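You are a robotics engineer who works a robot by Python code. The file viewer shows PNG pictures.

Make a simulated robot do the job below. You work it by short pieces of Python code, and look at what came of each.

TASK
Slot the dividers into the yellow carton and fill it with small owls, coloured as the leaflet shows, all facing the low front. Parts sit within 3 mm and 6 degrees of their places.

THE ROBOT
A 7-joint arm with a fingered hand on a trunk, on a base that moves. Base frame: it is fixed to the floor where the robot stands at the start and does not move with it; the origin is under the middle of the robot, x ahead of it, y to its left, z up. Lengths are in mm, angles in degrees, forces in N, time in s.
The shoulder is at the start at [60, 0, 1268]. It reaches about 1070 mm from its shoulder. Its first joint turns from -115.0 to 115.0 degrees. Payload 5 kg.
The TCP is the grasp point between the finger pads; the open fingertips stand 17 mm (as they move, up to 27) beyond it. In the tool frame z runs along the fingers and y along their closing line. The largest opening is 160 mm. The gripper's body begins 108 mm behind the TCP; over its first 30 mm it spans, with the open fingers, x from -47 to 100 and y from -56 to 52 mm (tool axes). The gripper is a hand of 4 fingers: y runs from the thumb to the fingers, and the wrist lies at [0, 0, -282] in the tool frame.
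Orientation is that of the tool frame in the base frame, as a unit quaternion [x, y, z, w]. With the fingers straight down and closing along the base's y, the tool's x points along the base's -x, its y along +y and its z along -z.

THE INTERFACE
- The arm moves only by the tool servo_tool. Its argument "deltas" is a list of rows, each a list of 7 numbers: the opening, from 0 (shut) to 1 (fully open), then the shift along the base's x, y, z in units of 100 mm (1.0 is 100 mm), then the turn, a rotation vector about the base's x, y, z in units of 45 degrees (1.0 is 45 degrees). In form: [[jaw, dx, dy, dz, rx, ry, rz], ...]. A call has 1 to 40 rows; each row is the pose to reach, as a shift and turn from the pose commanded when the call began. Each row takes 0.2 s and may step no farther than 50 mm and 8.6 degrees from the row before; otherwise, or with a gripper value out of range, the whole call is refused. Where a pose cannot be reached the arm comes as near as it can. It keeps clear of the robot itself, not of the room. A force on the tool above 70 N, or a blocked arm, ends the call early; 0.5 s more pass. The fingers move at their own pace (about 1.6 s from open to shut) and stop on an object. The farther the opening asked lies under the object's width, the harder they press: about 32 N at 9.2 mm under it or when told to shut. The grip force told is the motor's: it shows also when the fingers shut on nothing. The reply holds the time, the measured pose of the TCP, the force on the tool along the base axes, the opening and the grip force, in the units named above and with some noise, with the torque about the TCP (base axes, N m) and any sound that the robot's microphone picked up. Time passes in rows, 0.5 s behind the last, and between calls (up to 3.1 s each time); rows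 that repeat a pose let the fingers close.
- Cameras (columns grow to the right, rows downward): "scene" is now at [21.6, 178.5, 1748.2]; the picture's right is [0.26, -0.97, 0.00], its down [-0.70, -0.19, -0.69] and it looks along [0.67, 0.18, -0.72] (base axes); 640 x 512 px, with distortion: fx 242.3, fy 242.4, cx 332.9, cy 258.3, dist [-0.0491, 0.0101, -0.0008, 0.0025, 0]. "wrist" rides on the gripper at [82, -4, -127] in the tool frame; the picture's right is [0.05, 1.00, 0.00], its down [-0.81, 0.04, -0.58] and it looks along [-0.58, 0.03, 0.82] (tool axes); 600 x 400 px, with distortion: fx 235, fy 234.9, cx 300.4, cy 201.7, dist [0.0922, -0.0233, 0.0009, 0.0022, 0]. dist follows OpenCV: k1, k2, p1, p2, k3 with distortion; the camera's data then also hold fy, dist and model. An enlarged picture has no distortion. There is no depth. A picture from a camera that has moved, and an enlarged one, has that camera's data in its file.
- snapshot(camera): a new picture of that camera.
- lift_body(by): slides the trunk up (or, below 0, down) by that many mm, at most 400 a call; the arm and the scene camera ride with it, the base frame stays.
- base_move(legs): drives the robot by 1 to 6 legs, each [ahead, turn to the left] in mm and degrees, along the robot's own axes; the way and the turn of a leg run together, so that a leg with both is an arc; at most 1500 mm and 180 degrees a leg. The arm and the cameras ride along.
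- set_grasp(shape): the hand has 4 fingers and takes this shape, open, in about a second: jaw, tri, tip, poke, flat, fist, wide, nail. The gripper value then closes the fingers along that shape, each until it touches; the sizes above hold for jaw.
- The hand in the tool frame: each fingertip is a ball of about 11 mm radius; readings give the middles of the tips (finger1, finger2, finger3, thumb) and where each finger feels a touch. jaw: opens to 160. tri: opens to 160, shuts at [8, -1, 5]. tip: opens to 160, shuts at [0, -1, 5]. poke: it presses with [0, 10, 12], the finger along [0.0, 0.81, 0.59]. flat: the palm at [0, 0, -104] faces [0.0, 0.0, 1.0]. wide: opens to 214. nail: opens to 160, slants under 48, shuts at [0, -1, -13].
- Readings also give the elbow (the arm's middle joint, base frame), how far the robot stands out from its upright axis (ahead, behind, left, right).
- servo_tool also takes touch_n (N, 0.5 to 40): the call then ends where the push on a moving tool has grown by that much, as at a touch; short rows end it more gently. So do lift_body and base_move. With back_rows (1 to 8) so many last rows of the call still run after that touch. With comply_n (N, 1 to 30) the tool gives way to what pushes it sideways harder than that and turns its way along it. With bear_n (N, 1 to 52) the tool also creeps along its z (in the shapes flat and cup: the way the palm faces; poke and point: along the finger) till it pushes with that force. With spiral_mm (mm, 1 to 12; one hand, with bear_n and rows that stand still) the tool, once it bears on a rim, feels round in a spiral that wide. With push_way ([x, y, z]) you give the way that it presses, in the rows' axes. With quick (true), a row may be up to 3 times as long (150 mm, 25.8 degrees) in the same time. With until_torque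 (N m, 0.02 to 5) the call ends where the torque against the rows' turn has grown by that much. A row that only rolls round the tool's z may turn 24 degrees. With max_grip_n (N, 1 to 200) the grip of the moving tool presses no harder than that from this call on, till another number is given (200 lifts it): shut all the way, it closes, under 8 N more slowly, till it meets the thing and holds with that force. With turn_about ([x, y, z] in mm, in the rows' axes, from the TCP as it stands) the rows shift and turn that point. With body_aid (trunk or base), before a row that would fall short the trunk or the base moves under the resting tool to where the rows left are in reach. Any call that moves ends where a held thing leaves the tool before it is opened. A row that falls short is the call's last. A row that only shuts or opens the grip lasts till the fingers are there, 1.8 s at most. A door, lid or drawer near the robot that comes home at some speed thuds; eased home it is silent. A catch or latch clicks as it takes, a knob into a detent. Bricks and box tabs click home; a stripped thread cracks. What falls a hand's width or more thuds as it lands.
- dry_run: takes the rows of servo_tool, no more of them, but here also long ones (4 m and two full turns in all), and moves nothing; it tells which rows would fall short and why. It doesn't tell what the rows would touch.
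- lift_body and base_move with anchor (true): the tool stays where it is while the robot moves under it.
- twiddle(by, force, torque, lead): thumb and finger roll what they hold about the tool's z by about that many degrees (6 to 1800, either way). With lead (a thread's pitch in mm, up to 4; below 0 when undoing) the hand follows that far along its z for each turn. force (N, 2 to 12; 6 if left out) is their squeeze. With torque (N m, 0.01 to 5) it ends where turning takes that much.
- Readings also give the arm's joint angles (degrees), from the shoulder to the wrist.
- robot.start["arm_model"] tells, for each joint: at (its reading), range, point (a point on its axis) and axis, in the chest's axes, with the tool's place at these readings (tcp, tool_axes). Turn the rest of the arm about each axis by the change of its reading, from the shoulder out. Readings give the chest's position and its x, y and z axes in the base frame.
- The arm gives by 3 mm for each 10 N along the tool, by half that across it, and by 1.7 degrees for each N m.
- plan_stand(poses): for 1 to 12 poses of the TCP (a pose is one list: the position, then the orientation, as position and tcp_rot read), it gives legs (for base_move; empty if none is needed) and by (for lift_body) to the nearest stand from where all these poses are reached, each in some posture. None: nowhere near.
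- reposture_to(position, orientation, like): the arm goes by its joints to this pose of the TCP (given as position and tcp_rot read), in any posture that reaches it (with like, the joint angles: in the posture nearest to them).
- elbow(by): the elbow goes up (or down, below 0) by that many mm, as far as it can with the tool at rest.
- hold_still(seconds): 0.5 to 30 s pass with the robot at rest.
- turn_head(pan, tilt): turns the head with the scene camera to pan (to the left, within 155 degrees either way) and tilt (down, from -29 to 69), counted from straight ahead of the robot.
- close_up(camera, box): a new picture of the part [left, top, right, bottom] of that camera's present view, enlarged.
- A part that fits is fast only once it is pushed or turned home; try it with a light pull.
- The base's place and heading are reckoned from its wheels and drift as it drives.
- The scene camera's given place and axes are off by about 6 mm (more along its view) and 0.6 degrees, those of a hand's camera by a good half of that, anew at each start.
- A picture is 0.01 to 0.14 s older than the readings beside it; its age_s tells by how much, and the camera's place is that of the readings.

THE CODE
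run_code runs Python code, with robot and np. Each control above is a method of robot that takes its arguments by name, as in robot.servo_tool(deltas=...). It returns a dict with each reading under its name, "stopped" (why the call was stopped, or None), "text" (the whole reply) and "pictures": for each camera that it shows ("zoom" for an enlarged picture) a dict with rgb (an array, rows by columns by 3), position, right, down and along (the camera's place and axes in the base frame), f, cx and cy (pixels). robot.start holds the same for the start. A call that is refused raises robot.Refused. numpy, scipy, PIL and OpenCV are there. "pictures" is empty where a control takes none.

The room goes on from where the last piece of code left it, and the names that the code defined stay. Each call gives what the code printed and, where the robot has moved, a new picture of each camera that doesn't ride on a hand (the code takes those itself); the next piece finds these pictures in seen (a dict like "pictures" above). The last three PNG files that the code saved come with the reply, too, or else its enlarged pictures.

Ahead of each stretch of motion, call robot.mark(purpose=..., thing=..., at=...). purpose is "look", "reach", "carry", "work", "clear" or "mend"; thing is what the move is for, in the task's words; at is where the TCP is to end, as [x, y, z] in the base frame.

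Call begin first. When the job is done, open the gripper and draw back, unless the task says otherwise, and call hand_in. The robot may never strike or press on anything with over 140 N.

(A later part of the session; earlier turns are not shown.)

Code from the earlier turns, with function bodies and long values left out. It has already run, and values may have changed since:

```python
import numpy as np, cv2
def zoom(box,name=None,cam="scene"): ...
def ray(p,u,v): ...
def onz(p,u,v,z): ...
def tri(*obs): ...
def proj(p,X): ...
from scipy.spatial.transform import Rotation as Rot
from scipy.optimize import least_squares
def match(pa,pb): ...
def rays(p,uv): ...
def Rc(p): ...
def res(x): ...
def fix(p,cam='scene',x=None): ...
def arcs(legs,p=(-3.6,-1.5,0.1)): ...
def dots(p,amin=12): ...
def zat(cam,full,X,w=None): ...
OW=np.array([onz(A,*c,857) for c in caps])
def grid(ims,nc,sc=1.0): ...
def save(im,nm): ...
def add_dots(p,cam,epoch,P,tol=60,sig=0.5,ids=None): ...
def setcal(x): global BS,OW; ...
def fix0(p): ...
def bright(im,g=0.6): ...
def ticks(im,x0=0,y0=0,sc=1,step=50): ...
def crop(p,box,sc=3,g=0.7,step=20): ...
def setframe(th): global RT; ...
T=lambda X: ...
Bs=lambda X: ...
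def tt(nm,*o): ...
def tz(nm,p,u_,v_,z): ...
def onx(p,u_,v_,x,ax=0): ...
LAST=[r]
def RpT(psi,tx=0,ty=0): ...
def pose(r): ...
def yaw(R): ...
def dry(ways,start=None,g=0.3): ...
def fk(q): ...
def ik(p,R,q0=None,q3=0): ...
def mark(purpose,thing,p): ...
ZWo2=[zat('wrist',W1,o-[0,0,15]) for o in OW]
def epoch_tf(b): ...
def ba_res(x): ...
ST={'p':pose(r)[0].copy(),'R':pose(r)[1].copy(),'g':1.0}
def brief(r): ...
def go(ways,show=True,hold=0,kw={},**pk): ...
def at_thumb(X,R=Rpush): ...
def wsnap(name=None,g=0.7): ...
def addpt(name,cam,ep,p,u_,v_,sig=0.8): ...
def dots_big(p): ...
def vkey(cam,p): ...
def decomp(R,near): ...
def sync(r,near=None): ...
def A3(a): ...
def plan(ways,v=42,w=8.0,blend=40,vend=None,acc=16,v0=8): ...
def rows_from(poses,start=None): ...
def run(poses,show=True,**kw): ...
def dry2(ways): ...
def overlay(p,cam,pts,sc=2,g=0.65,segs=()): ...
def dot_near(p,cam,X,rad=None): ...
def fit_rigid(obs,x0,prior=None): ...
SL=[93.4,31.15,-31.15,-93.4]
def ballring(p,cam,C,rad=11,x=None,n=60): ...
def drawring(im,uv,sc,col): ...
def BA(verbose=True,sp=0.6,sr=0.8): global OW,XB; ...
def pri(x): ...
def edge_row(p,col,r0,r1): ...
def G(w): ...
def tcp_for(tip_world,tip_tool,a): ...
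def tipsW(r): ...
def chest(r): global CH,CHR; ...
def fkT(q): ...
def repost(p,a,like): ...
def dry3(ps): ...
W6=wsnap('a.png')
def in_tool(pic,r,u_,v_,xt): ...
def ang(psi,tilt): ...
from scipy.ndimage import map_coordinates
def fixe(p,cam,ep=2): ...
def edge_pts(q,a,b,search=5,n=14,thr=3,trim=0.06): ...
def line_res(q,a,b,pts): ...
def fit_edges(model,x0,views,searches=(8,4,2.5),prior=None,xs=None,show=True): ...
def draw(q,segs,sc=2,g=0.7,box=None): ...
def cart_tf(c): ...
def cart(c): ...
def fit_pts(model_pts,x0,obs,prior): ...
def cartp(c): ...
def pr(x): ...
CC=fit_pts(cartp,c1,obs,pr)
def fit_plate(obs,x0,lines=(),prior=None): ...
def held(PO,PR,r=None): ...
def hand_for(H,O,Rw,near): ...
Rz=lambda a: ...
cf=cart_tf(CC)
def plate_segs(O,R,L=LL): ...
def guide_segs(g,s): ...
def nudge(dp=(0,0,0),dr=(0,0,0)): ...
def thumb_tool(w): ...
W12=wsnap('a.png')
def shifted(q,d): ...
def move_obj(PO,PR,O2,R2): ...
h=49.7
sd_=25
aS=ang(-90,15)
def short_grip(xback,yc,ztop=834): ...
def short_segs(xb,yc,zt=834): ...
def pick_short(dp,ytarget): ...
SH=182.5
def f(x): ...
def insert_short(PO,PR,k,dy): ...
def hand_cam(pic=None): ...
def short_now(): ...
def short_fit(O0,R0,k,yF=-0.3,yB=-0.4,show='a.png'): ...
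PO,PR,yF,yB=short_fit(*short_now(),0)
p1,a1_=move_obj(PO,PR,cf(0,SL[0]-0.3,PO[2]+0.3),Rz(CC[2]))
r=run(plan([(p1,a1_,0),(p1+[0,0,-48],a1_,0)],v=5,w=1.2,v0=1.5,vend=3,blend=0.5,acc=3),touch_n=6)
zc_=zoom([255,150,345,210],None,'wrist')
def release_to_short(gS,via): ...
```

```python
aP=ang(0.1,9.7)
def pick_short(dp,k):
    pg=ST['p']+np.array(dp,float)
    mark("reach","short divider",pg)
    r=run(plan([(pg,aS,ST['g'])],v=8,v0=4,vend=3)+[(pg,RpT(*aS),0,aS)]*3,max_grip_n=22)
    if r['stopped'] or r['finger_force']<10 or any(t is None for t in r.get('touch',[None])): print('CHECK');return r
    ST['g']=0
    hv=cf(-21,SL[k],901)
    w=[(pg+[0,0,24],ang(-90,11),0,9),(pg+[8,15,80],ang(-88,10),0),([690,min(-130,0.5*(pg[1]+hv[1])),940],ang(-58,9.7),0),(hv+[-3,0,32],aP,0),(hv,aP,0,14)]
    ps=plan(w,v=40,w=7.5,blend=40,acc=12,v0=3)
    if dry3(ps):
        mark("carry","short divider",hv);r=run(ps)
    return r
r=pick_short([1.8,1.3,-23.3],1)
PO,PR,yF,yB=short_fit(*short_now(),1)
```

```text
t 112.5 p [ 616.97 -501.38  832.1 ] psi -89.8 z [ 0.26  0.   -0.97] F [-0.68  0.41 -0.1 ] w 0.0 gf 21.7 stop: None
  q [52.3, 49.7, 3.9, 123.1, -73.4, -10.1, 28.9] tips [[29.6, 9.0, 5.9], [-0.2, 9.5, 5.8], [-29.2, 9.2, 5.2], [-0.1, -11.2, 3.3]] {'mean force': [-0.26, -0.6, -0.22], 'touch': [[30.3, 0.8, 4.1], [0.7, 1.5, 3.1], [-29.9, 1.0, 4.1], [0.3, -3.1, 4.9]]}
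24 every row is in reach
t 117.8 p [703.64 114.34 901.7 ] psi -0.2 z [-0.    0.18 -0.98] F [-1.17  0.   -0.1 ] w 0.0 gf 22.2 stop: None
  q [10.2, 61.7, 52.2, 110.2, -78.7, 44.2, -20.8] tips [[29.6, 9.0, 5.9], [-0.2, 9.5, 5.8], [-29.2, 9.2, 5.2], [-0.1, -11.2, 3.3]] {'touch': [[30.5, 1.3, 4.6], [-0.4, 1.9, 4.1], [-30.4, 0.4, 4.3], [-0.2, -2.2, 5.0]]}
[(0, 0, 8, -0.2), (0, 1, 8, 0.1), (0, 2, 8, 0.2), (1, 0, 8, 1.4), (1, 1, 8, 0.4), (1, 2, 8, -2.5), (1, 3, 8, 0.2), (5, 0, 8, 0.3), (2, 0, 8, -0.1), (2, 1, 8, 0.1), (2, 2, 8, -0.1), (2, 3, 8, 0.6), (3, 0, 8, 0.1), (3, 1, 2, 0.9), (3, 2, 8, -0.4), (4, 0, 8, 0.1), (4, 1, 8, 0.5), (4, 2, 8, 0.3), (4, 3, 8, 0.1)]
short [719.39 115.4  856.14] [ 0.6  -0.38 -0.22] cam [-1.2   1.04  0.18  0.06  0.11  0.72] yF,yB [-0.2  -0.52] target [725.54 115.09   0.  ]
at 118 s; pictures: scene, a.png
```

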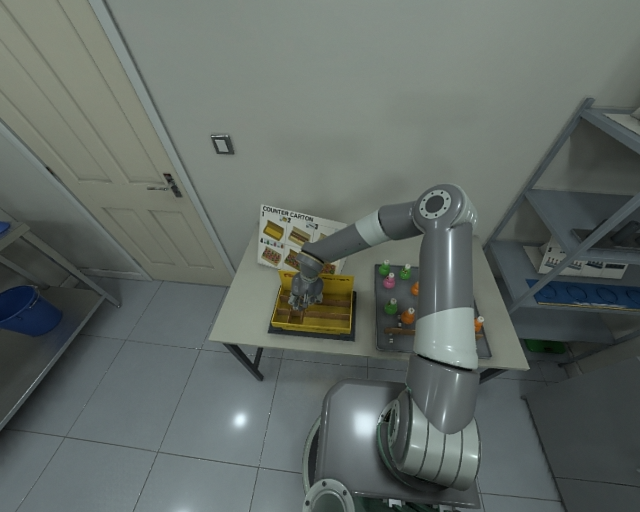

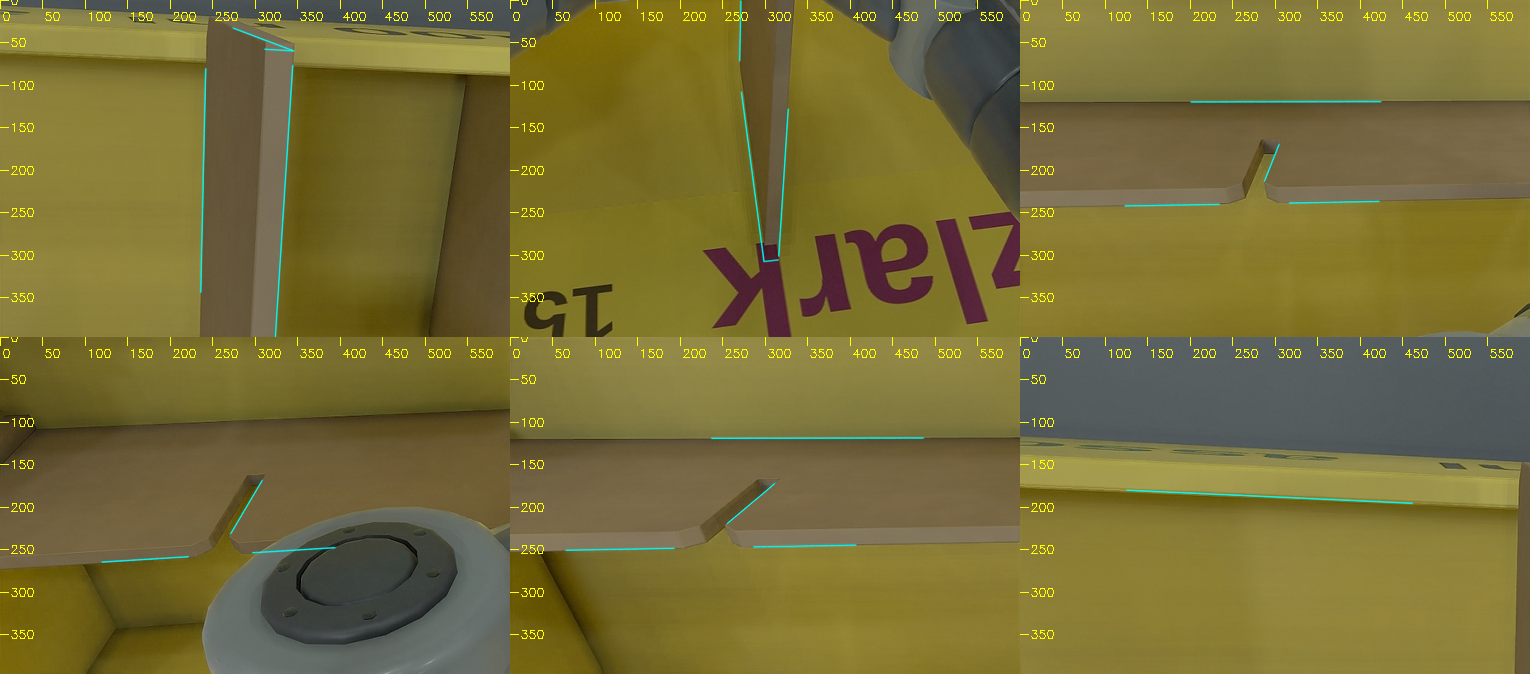

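```python
O_,R_=short_now()
PO,PR,yF,yB=short_fit(O_+[-1.7,0,-2.5],R_,1)
```

```text
[(0, 0, 8, -0.3), (0, 1, 8, 0.3), (0, 2, 8, 0.3), (0, 3, 8, -0.3), (1, 0, 8, 1.0), (1, 1, 8, -0.3), (1, 2, 8, -0.4), (1, 3, 8, 0.0), (5, 0, 8, 0.3), (2, 0, 8, -0.1), (2, 1, 8, 0.0), (2, 2, 8, -0.1), (2, 3, 8, 0.6), (3, 0, 8, 0.1), (3, 1, 2, 1.0), (3, 2, 8, -0.4), (4, 0, 8, 0.1), (4, 1, 8, 0.5), (4, 2, 8, 0.4), (4, 3, 8, 0.1)]
short [718.12 115.77 852.89] [ 0.31 -0.81 -0.35] cam [-1.18  1.02  0.14  0.07  0.1   0.73] yF,yB [-0.2  -0.52] target [725.54 115.09   0.  ]
at 118 s; pictures: a.png
```

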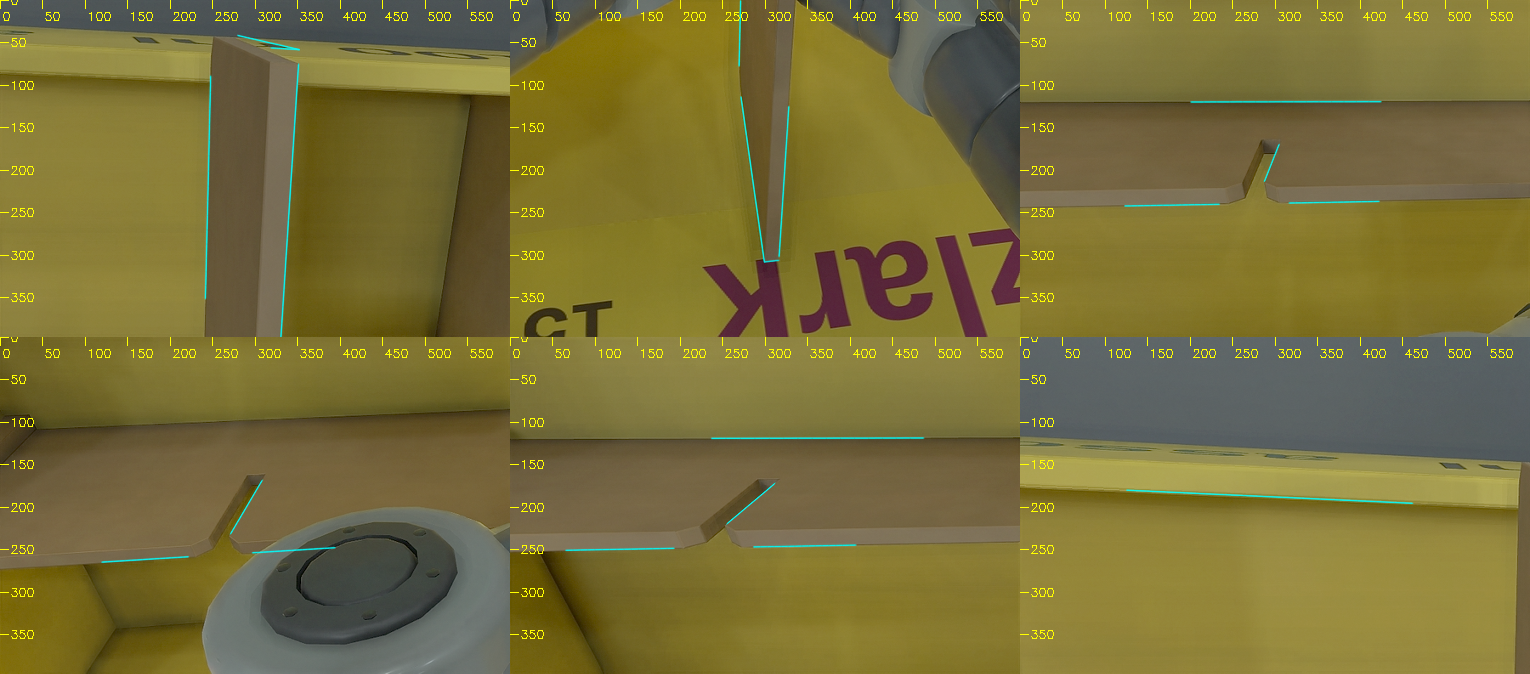

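```python
PO,PR,yF,yB=short_fit(O_+[0.1,0,-3.2],R_,1)
print((tipsW(LAST[0])-PO)@PR)
```

```text
[(0, 0, 8, -0.1), (0, 1, 8, 0.1), (0, 2, 7, 0.1), (1, 0, 8, 0.6), (1, 1, 8, -0.0), (1, 2, 8, -0.3), (1, 3, 8, 0.1), (5, 0, 8, 0.3), (2, 0, 8, -0.1), (2, 1, 8, -0.0), (2, 2, 8, -0.1), (2, 3, 8, 0.6), (3, 0, 8, 0.1), (3, 1, 2, 0.9), (3, 2, 8, -0.4), (4, 0, 8, 0.1), (4, 1, 8, 0.5), (4, 2, 8, 0.4), (4, 3, 8, 0.0)]
short [719.44 115.78 852.82] [ 0.34 -0.07 -0.23] cam [-1.28  0.97  0.13  0.08  0.08  0.73] yF,yB [-0.2  -0.52] target [725.54 115.09   0.  ]
[[-45.36   8.64  44.75]
 [-15.56   9.14  44.81]
 [ 13.44   8.76  45.24]
 [-15.64 -11.68  43.75]]
at 118 s; pictures: a.png
```

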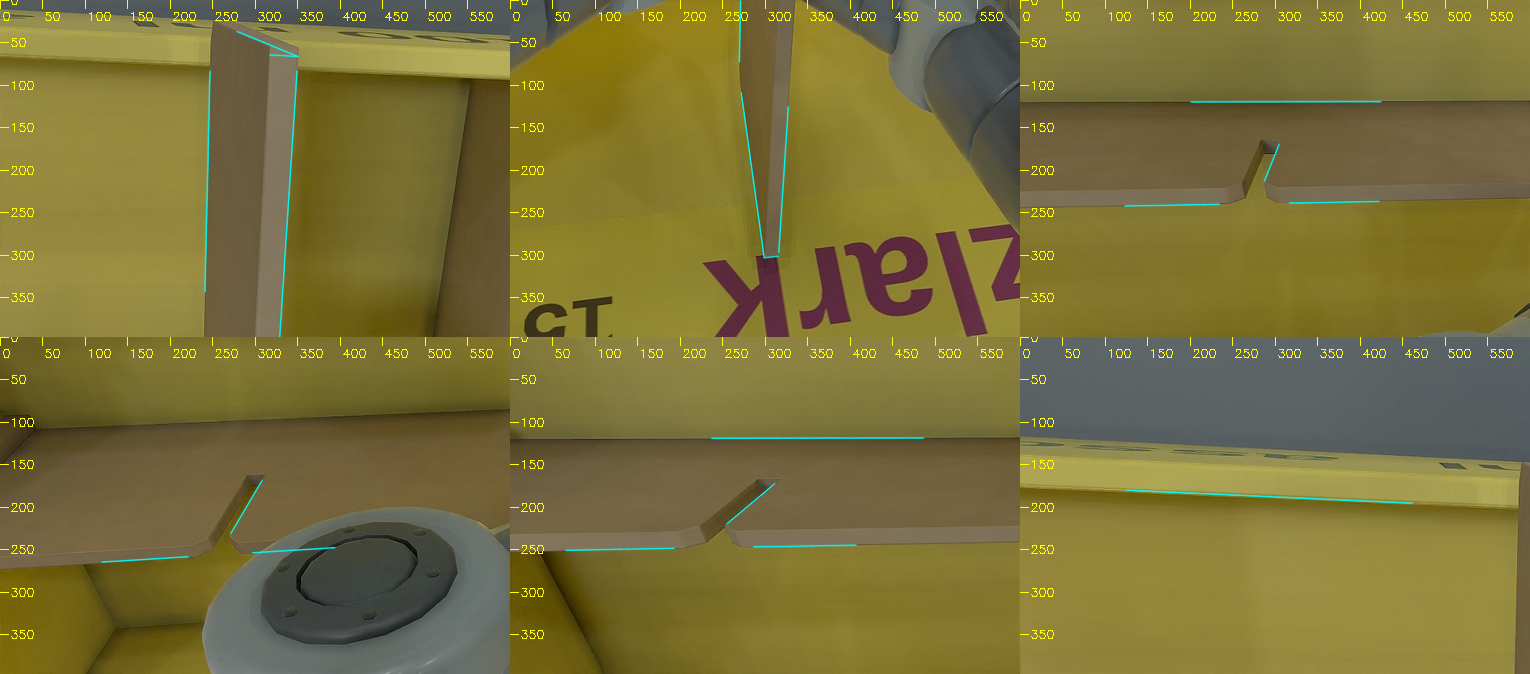

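```python
def insert_short(PO,PR,k,dy=-0.35):
    p1,a1_=move_obj(PO,PR,cf(0,SL[k]+dy,847.5),Rz(CC[2]))
    mark("work","short divider",p1+[0,0,-57])
    ps=plan([(p1,a1_,0,3.5),(p1+[0,0,-14],a1_,0,3.5),(p1+[0,0,-58.5],a1_,0)],v=5,w=1.2,v0=2.5,vend=3,blend=2)
    r=run(ps,touch_n=6);print('bottom at',pose(r)[0][2]-p1[2]+847.5)
    return r
PO=np.array([718.7,115.78,852.85]);PR=Rot.from_rotvec(np.radians([0.32,-0.4,-0.29])).as_matrix()
r=insert_short(PO,PR,1)
W19=wsnap('a.png');save(crop(zoom([255,150,345,210],None,'wrist'),(0,0,600,400),1.4,0.6,50),'c.png')
```

```text
t 121.5 p [712.1  115.19 838.1 ] psi 0.2 z [-0.01  0.17 -0.99] F [ 0.46 -0.4   3.8 ] w 0.0 gf 22.0 stop: None
  q [6.7, 68.1, 47.1, 105.5, -82.1, 41.2, -19.7] tips [[29.6, 9.0, 5.9], [-0.2, 9.5, 5.8], [-30.2, 7.9, 6.0], [-0.1, -11.2, 3.3]] {'touch': [[30.0, 1.3, 5.0], [0.7, 0.5, 5.5], [-30.1, 1.7, 4.1], [0.6, -1.9, 4.8]]}
bottom at 789.838603116022
at 121 s; pictures: scene, a.png, c.png
```

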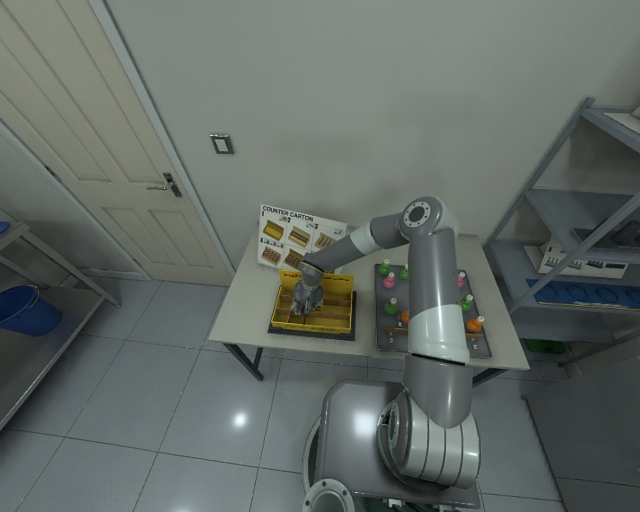

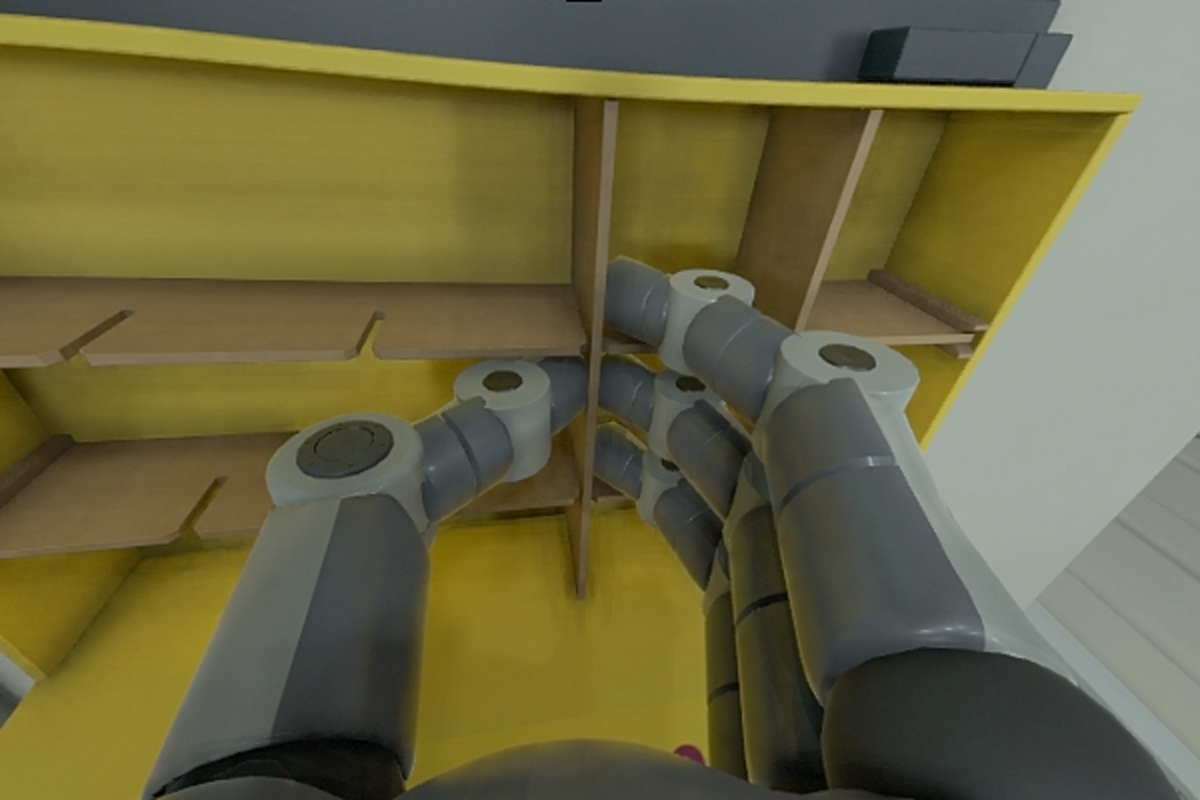

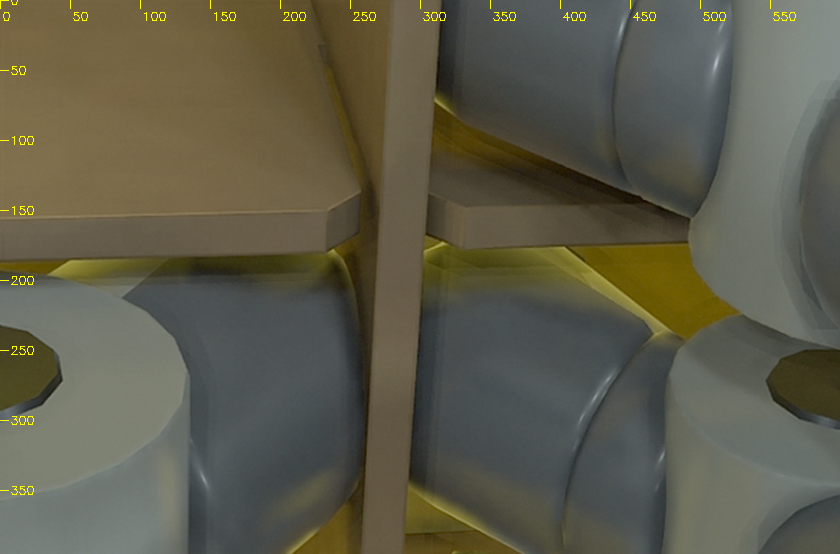

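```python
OT=T(OW);print(OT)
def rings(c,prof,n=48):
    a=np.linspace(0,2*np.pi,n);return [np.c_[c[0]+r_*np.cos(a),c[1]+r_*np.sin(a),np.full(n,z_)] for r_,z_ in prof]
def draw_owl(q,c,prof,sc,im=None,g=0.6,col=(0,255,255)):
    if im is None: im=cv2.resize(bright(q['rgb'],g),None,fx=sc,fy=sc,interpolation=cv2.INTER_CUBIC)
    for X in rings(c,prof): drawring(im,proj(q,Bs(X)),sc,col)
    return im
prof=[(12,874),(12,861),(19,845),(28,810)]
q=fixe(W12,'wrist');im=draw_owl(q,OT[14],prof,4)
q2=fixe(W6,'wrist');im2=draw_owl(q2,OT[10],prof,5)
save(im[160:760,1350:2000],'a.png');save(im2[150:650,1950:2550],'b.png')
q3=fixe(ZWo2[10],'wrist');save(draw_owl(q3,OT[10],prof,1.5),'c.png')
```

```text
[[ 963.3  -224.17  875.24]
 [ 947.5  -320.69  875.24]
 [ 946.22 -414.65  875.24]
 [ 961.44 -489.03  875.24]
 [ 921.13 -561.02  875.24]
 [ 889.75 -242.44  875.24]
 [ 863.08 -367.28  875.24]
 [ 842.51 -477.08  875.24]
 [ 802.51 -564.03  875.24]
 [ 778.1  -385.14  875.24]
 [ 724.31 -470.56  875.24]
 [ 706.25 -583.01  875.24]
 [ 757.73 -242.85  875.24]
 [ 720.09 -311.06  875.24]
 [ 697.31 -377.49  875.24]]
at 121 s; pictures: a.png, b.png, c.png
```

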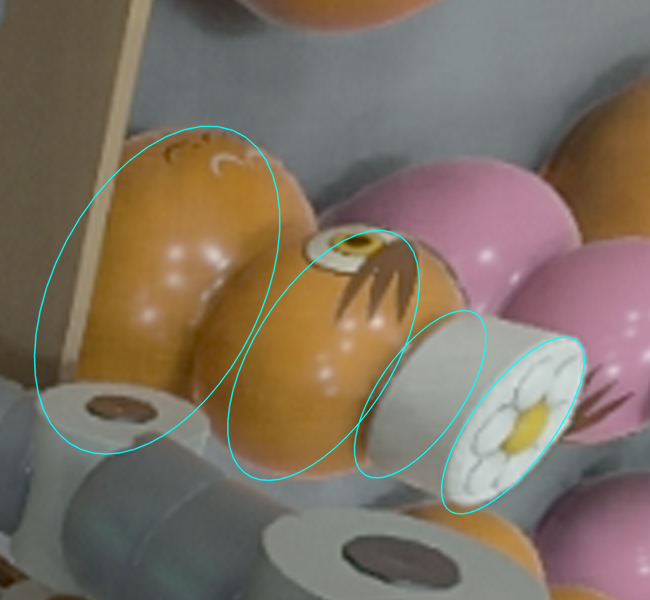

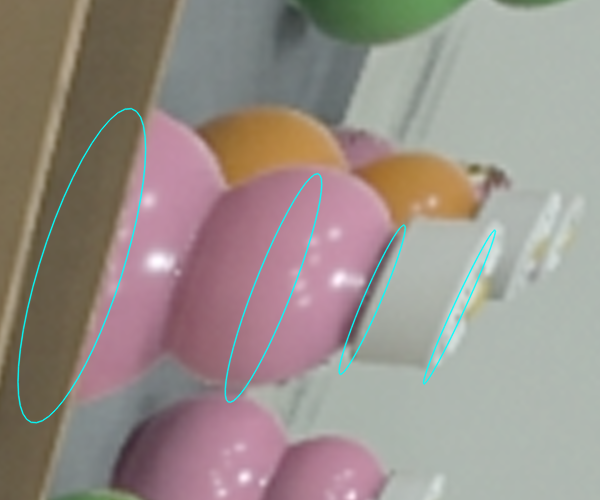

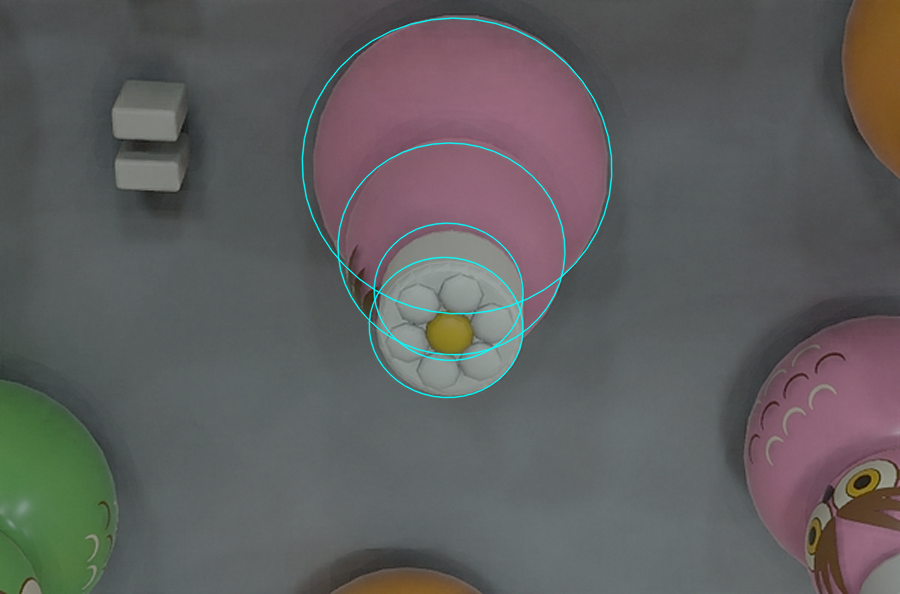

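```python
def pick_short(dp,k):
    pg=ST['p']+np.array(dp,float)
    mark("reach","short divider",pg)
    r=run(plan([(pg,aS,ST['g'])],v=8,v0=4,vend=3)+[(pg,RpT(*aS),0,aS)]*3,max_grip_n=22)
    if r['stopped'] or r['finger_force']<10 or any(t is None for t in r.get('touch',[None])): print('CHECK');return r
    ST['g']=0
    hv=cf(-21,SL[k],901)
    w=[(pg+[0,0,24],ang(-90,11),0,9),(pg+[0,5,112],ang(-89,10),0),([680,min(-130,0.5*(pg[1]+hv[1])),950],ang(-50,9.7),0),(hv+[-3,0,42],aP,0),(hv,aP,0,14)]
    ps=plan(w,v=40,w=7.5,blend=35,acc=12,v0=3)
    if dry3(ps):
        mark("carry","short divider",hv);r=run(ps)
    return r
release_to_short(short_grip(656.3,-304.7,834)+[-0.5,0,0],[([670,-120,925],ang(-55,10),G(8))])
q=fixe(zoom([225,15,405,320],None,'wrist'),'wrist');save(draw(q,short_segs(656.3,-304.7)),'a.png')
```

```text
22 every row is in reach
t 127.5 p [ 651.91 -288.65  855.1 ] psi -90.0 z [ 0.25  0.01 -0.97] F [ 0.1   0.17 -0.5 ] w 7.4 gf 0.2 stop: None
  q [56.3, 53.7, 37.5, 138.8, -139.5, 32.2, 89.0] tips [[30.1, 14.0, 5.9], [0.4, 14.2, 5.8], [-30.3, 13.9, 6.2], [0.4, -17.0, 4.3]] {}
[[ 666.91 -258.52  853.14]
 [ 667.11 -288.22  853.09]
 [ 666.96 -318.92  852.44]
 [ 636.55 -288.22  846.63]]
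at 128 s; pictures: scene, a.png
```

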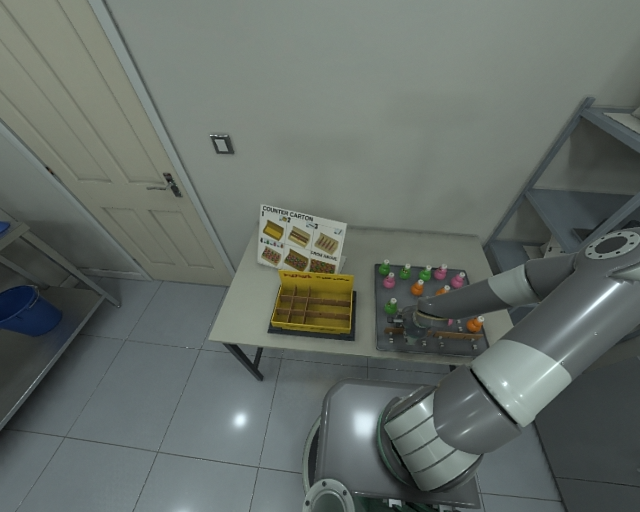

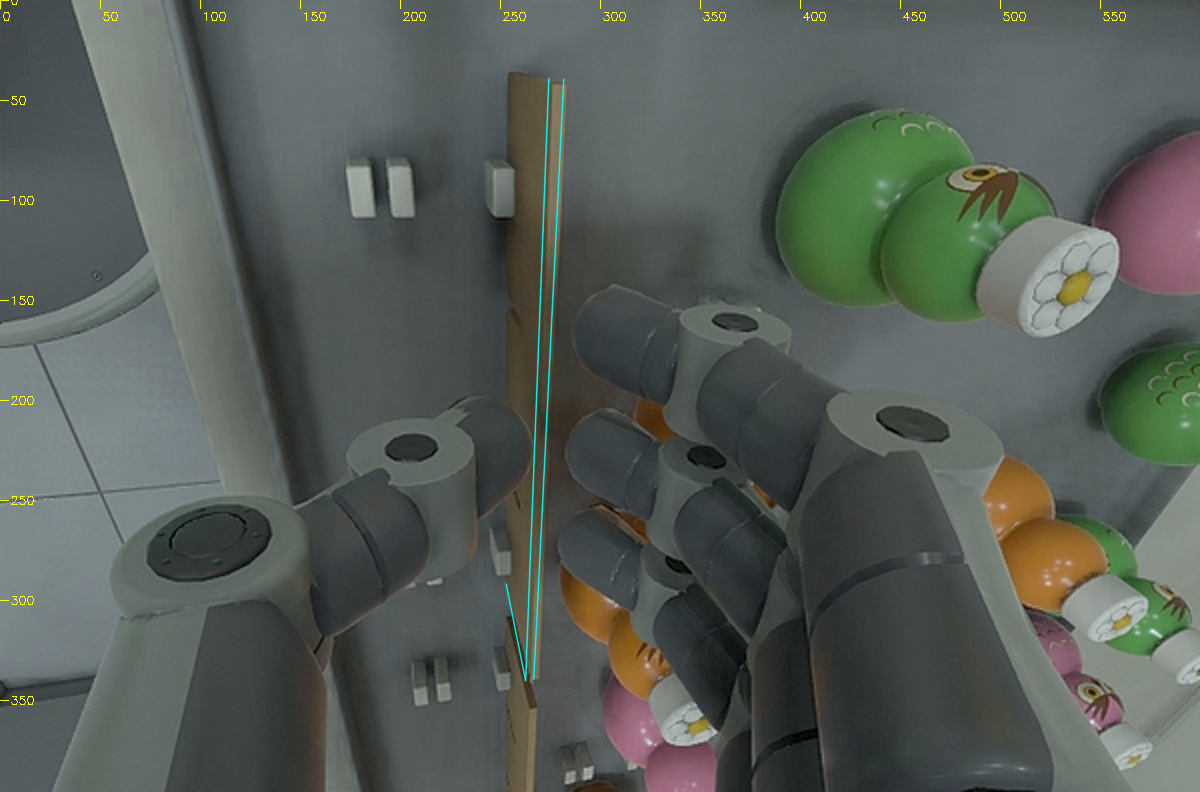

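```python
r=pick_short([2.2,-1.3,-25],2)
_edge=edge_pts
def brown(q):
    rgb=cv2.GaussianBlur(q['rgb'].astype(np.float32),(0,0),0.8);R_,G_,B_=rgb[...,0]+1,rgb[...,1]+1,rgb[...,2]+1
    m=((B_/G_>0.55)&(B_/G_<0.9)&(G_/R_>0.68)&(G_/R_<0.88)).astype(np.float32)
    m=cv2.morphologyEx(m,cv2.MORPH_OPEN,np.ones((5,5),np.uint8));m=cv2.morphologyEx(m,cv2.MORPH_CLOSE,np.ones((5,5),np.uint8))
    return cv2.GaussianBlur(m,(0,0),1)*100
def short_init(O0,R0):
    "coarse shift of the held short divider from its brown outline"
    Wf=wsnap();A0=lambda *X:O0+R0@np.array(X,float)
    zs=[fixe(zat('wrist',Wf,Bs(X),120),'wrist') for X in(A0(-80,0,h-10),A0(78,0,h-12))]
    ms=[brown(q) for q in zs];best=[]
    s_=np.linspace(-5,5,41)
    for q,m,ex,sg in zip(zs,ms,(-SH/2,SH/2),(-1,1)):
        pts=np.array([A0(ex+sg*t,0,h) for t in s_*1.6]);uv=proj(q,Bs(pts));v=map_coordinates(m,[uv[:,1],uv[:,0]],order=1)
        k=int(np.argmax([v[:i].sum()-50*i for i in range(len(v))]));best.append((q,proj(q,Bs(A0(ex+sg*(s_[k]-0.125)*1.6,0,h)))[0],ex))
    f=lambda d:np.concatenate([proj(q,Bs(A0(ex,0,h)+[d[0],0,d[1]]))[0]-uv for q,uv,ex in best])
    d=least_squares(f,[0,0]).x;print('init shift',d);return O0+[d[0],0,d[1]]
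O_,R_=short_now();O1=short_init(O_,R_)
_src=None
PO,PR,yF,yB=short_fit(O1,R_,2)
```

```text
t 130.0 p [ 653.36 -290.12  829.2 ] psi -90.0 z [ 0.25  0.01 -0.97] F [-0.72 -0.03  0.1 ] w 0.1 gf 21.9 stop: None
  q [55.9, 58.5, 36.3, 136.5, -143.3, 34.8, 89.1] tips [[30.4, 9.1, 6.1], [0.1, 10.6, 5.9], [-30.2, 10.3, 6.3], [-0.2, -11.2, 3.8]] {'mean force': [-0.9, -0.61, 0.23], 'touch': [[30.4, 1.1, 4.4], [0.5, 1.7, 4.2], [-30.3, 2.3, 3.9], [0.3, -2.0, 6.5]]}
22 every row is in reach
t 134.9 p [704.49  54.11 901.1 ] psi -0.1 z [-0.01  0.17 -0.99] F [-0.19  0.46 -0.2 ] w 0.1 gf 21.7 stop: None
  q [18.1, 59.7, 52.2, 115.4, -78.9, 42.4, -24.4] tips [[30.4, 9.1, 6.1], [0.1, 10.6, 5.9], [-30.2, 10.3, 6.3], [-0.2, -11.2, 3.8]] {'touch': [[30.4, 1.3, 5.3], [0.3, 1.5, 3.8], [-30.4, 1.3, 4.7], [-0.4, -2.2, 5.2]]}
init shift [-1.29 -3.86]
[(0, 0, 5, -0.3), (0, 1, 8, 0.3), (0, 2, 7, 0.5), (0, 3, 8, -0.2), (1, 0, 8, 0.1), (1, 1, 8, -0.4), (1, 2, 8, 0.2), (5, 0, 8, 0.9), (2, 0, 8, 0.7), (2, 1, 8, 0.6), (2, 2, 8, 0.7), (2, 3, 8, 0.6), (3, 0, 1, 1.5), (3, 2, 1, 1.7), (4, 0, 8, -1.3), (4, 1, 8, 0.1), (4, 2, 8, -0.3), (4, 3, 4, -0.7)]
short [718.9   56.79 852.55] [-0.85 -1.12 -0.4 ] cam [ -1.87 -17.08  -3.97   5.18  -0.02   0.55] yF,yB [-0.22 -0.54] target [725.73  52.77   0.  ]
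at 135 s; pictures: scene, a.png
```

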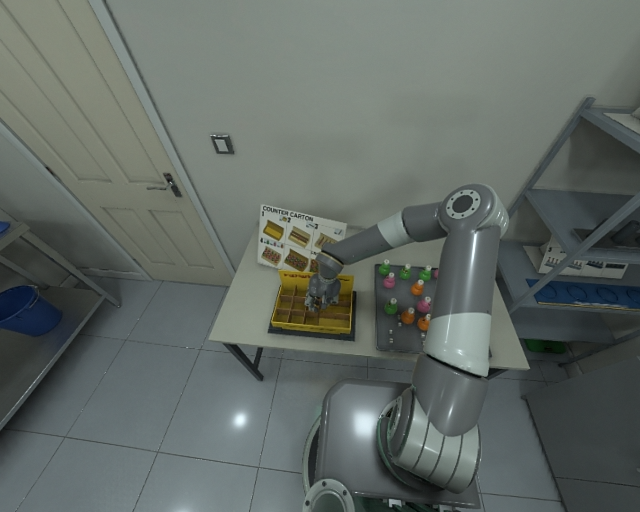

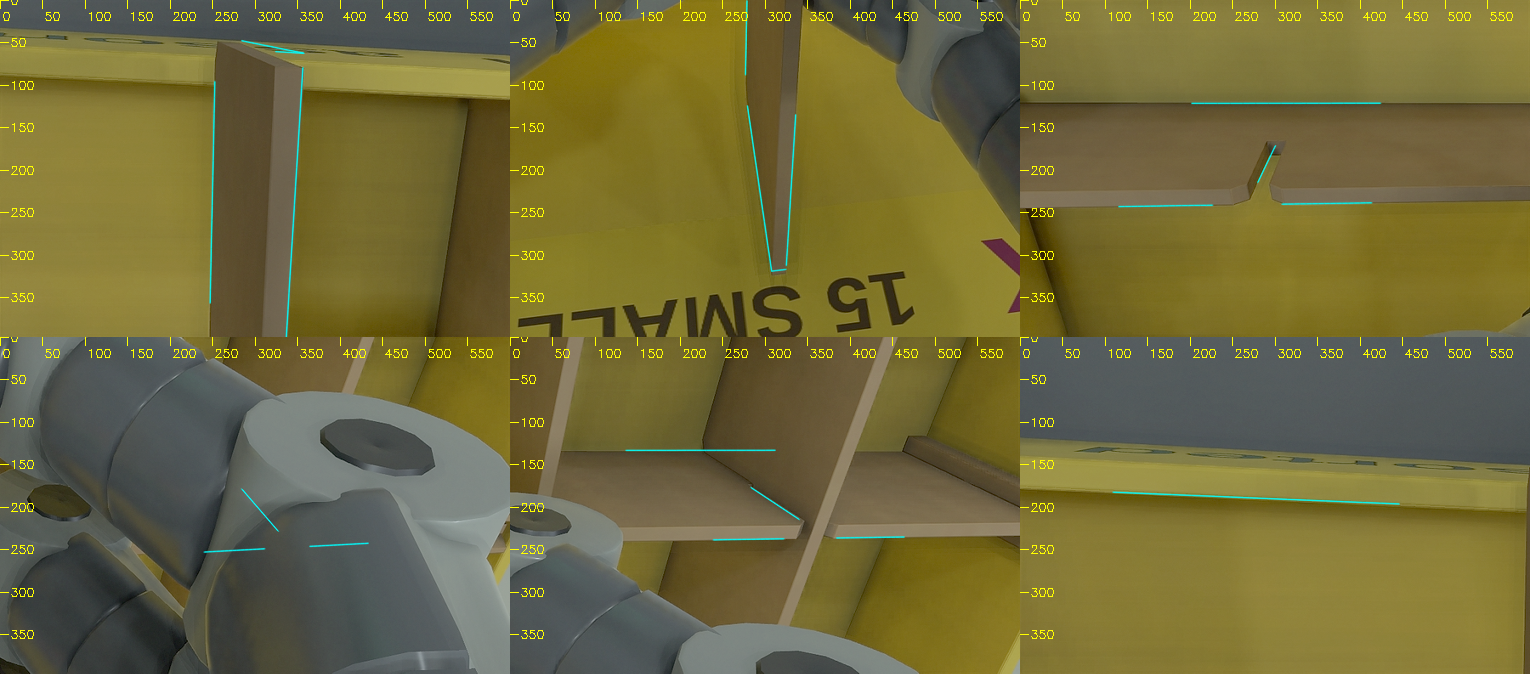

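```python
def short_views(k,boxes=None):
    global ZS
    Wf=wsnap();Sf=robot.snapshot(camera='scene')['pictures']['scene']
    side=1 if k<3 else -1
    ZS={'f':zoom([250,30,370,110],None,'wrist'),'b':zoom([245,230,365,310],None,'wrist')}
    ZS['s']=zat('wrist',Wf,Bs(cf(-31,SL[k+1] if k<3 else -150,825)),120)
    ZS['t']=zat('wrist',Wf,Bs(cf(-75,SL[k-1],841)),120)
    ZS['z']=zat('scene',Sf,Bs(cf(-50,SL[k]-15,850)),46)
    save(np.vstack([np.hstack([crop(ZS[k_],(0,0,600,396),1.25,0.6,50) for k_ in ks]) for ks in(('f','b'),('s','t'))]),'a.png')
    save(crop(ZS['z'],(0,0,630,505),1.7,0.7,50),'b.png')
short_views(2)
```

```text
at 135 s; pictures: a.png, b.png
```

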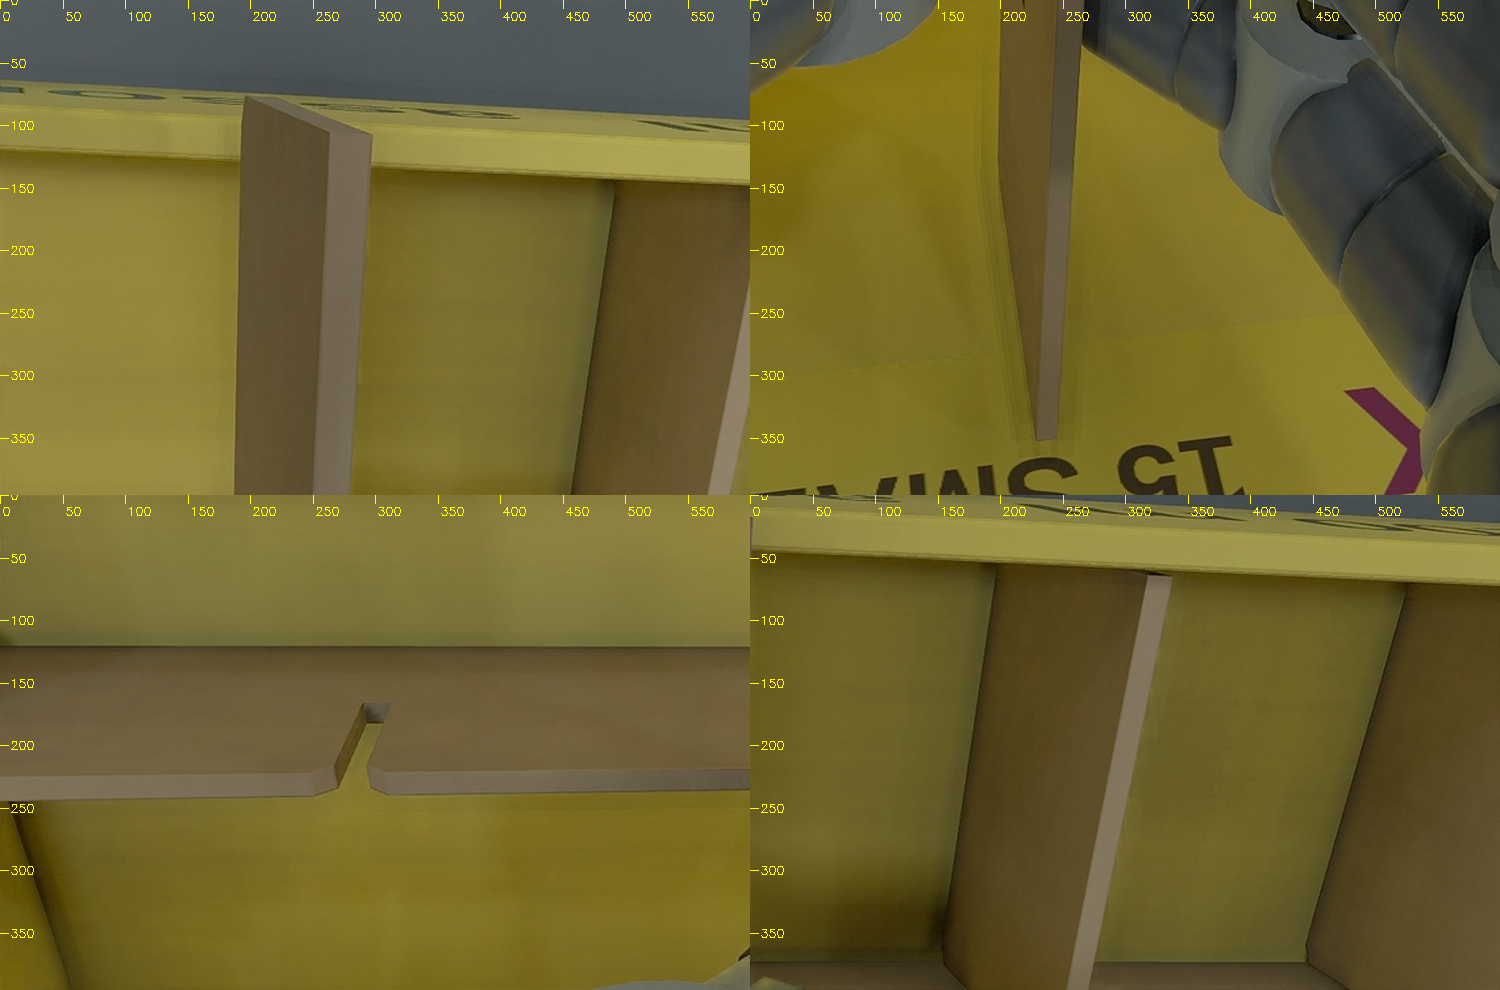

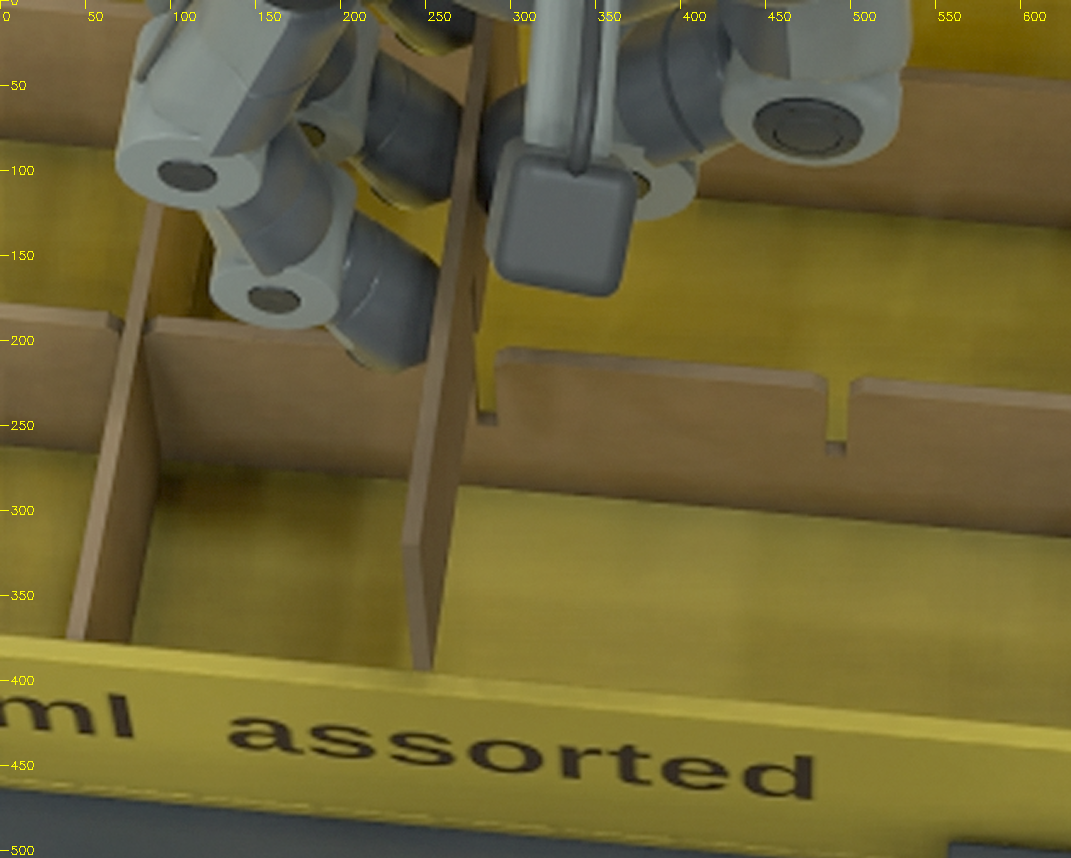

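```python
def short_pts(k,obs,lines,yF=-0.3):
    Q={n_:fixe(p_,'scene' if n_=='z' else 'wrist') for n_,p_ in ZS.items()}
    def f(x):
        O=x[:3];R=Rot.from_rotvec(x[3:6]/100).as_matrix();d=x[6:12];d2=np.r_[x[12:14],0,0,0,0]
        q={n_:shifted(v,d2 if n_=='z' else d) for n_,v in Q.items()}
        M={'A':lambda X:O+R@np.array(X,float),'F':lambda X:cf(-31.15+X[0],yF+X[1],CC[8]+X[2]),'C':lambda X:cf(*X)}
        o=[(proj(q[n_],Bs(M[m](X)))[0]-uv)*(0.4 if n_=='z' else 0.6) for n_,m,X,uv in obs]
        o+=[line_res(q[n_],M[m](a),M[m](b),pts)*0.5 for n_,m,a,b,pts in lines]
        return np.r_[np.concatenate(o),d/[2,2,2,1,1,1],x[12:14]]
    s=least_squares(f,np.r_[cf(-6,SL[k],854),0,0,0,np.zeros(8)]);print(s.fun.round(1));print(s.x[:3],np.degrees(s.x[3:6]/100),s.x[6:],'target',cf(0,SL[k]+yF,0))
    return s.x[:3],Rot.from_rotvec(s.x[3:6]/100).as_matrix()
FW=((-CC[3]/2,-100,CC[6]),(-CC[3]/2,100,CC[6]))
obs=[('f','A',(-SH/2,-1.5,h),(264,106)),('f','A',(-SH/2,1.5,h),(297.5,107)),('f','A',(-SH/2,-1.5,2.5),(196,76.5)),('b','A',(SH/2,-1.5,h),(229,352.5)),('b','A',(SH/2,1.5,h),(245.5,351)),
('s','F',(-1.5,SL[3]-1.8,sd_),(291,165.5)),('s','F',(-1.5,SL[3]+1.8,sd_),(312,165.5)),('s','F',(1.5,SL[3]-4.4,h),(250,240.5)),('s','F',(1.5,SL[3]+4.4,h),(311,239.5)),
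('t','F',(-SH/2+31.15,SL[1]-1.5,h),(319,64)),('t','F',(-SH/2+31.15,SL[1]+1.5,h),(338,64.5)),
('z','A',(-SH/2,1.5,h),(236,320)),('z','A',(-SH/2,-1.5,h),(246.5,321)),('z','A',(-SH/2+2.5,0,0),(249,394)),('z','F',(-1.5,SL[2],sd_),(286,250)),('z','F',(-1.5,SL[3],sd_),(491,268))]
lines=[('f','A',(-90,-1.5,0),(90,-1.5,0),[(193,110),(187.5,395)]),('b','A',(-90,-1.5,0),(90,-1.5,0),[(201,0),(198.5,130)]),('f','C',*FW,[(10,119),(590,148)]),('s','F',(-1.5,-100,0),(-1.5,100,0),[(10,120.5),(590,120.5)])]
PO,PR=short_pts(2,obs,lines)
```

```text
[-0.3 -0.3  0.2  0.1  0.1  0.  -0.2  0.1  0.1 -0.2 -0.4  0.6  0.4  0.6  0.5  0.1 -0.2  0.2 -0.5 -0.2  0.2  0.1 -0.3  0.1 -0.1  0.1  0.1 -1.3  0.2  0.3 -0.3
  0.2 -0.1 -0.1  0.   0.   0.6  0.7  0.3 -0.5 -0.4  0.2 -1.  -0.5  0.2 -0.2  0.7 -0.5]
[718.89  54.39 854.62] [0.22 0.   0.31] [-0.71  0.4  -1.92 -0.53  0.25 -0.22  0.73 -0.46] target [725.73  52.85   0.  ]
at 135 s; pictures: none, as the robot has not moved
```

```python
r=insert_short(PO,PR,2,-0.3)
W19=wsnap('a.png')
```

```text
t 138.5 p [710.72  51.86 836.3 ] psi -0.1 z [-0.01  0.17 -0.98] F [-0.22 -0.57  4.1 ] w 0.1 gf 22.2 stop: None
  q [14.2, 66.1, 45.8, 111.3, -83.9, 37.8, -20.5] tips [[30.4, 9.1, 6.1], [0.1, 10.6, 5.9], [-30.5, 9.6, 6.4], [-0.2, -11.2, 3.8]] {'touch': [[30.3, 1.9, 4.8], [-0.4, 2.1, 4.0], [-30.7, 0.9, 4.1], [-1.4, -2.3, 5.2]]}
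bottom at 789.9214485560361
at 139 s; pictures: scene, a.png
```

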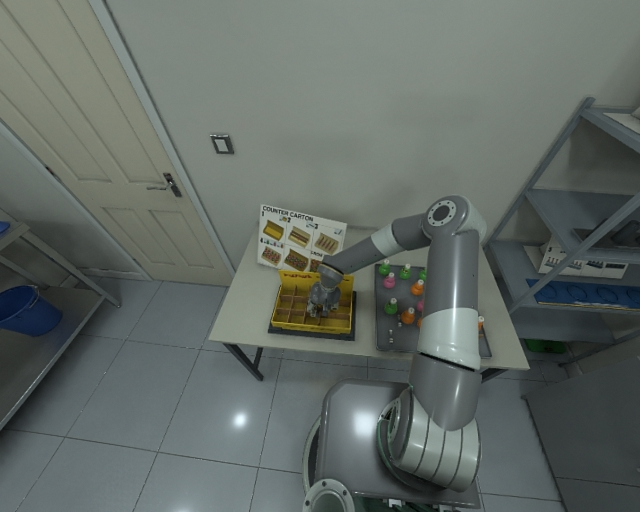

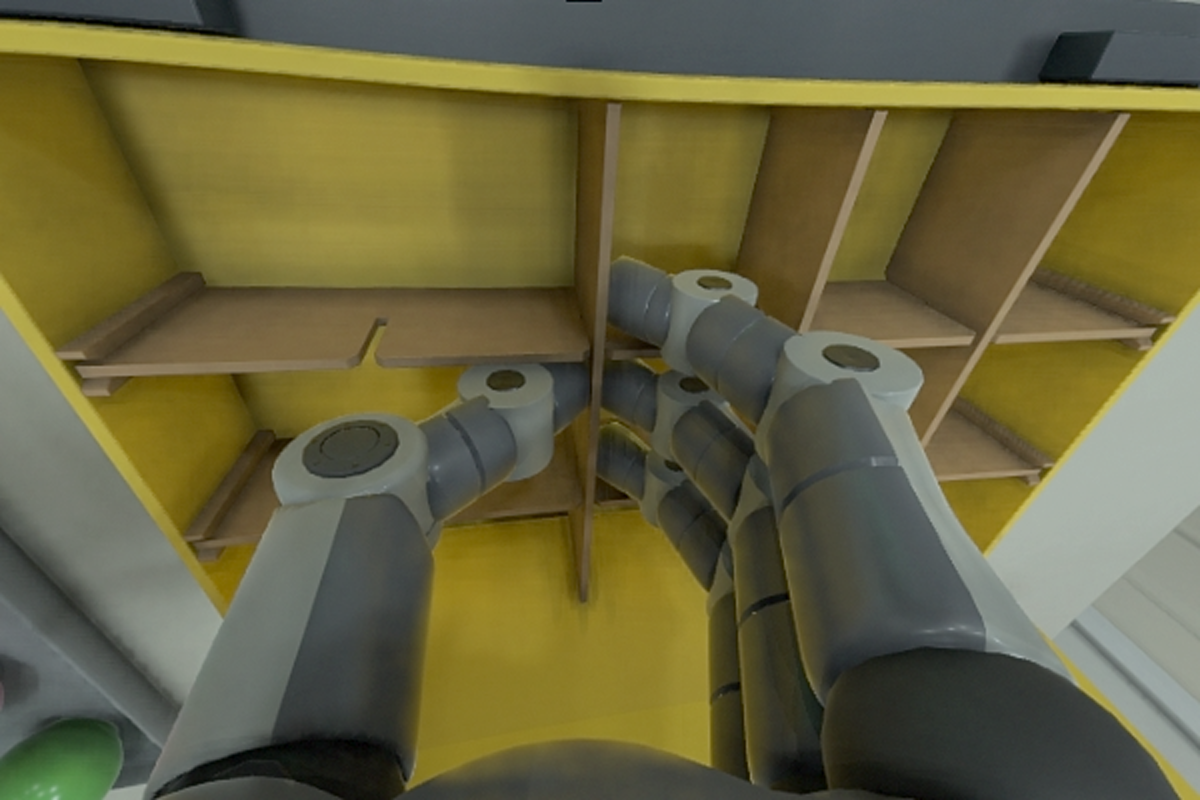

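```python
release_to_short(short_grip(655.5,-504.4,834)+[0,0,0],[([670,-220,930],ang(-50,10),G(8))])
q=fixe(zoom([225,15,405,320],None,'wrist'),'wrist');save(draw(q,short_segs(655.5,-504.4)),'a.png')
```

```text
22 every row is in reach
t 144.3 p [ 649.75 -491.05  855.2 ] psi -89.8 z [ 0.26  0.01 -0.97] F [-0.86 -0.65  0.1 ] w 7.7 gf 0.1 stop: None
  q [68.2, 50.7, 25.7, 122.1, -83.5, 8.9, 25.4] tips [[30.0, 13.7, 5.3], [-0.1, 13.9, 5.5], [-30.3, 13.8, 5.6], [0.1, -15.9, 4.2]] {}
[[ 664.18 -460.96  853.78]
 [ 664.59 -491.05  853.43]
 [ 664.69 -521.25  853.11]
 [ 635.45 -490.97  847.08]]
at 144 s; pictures: scene, a.png
```

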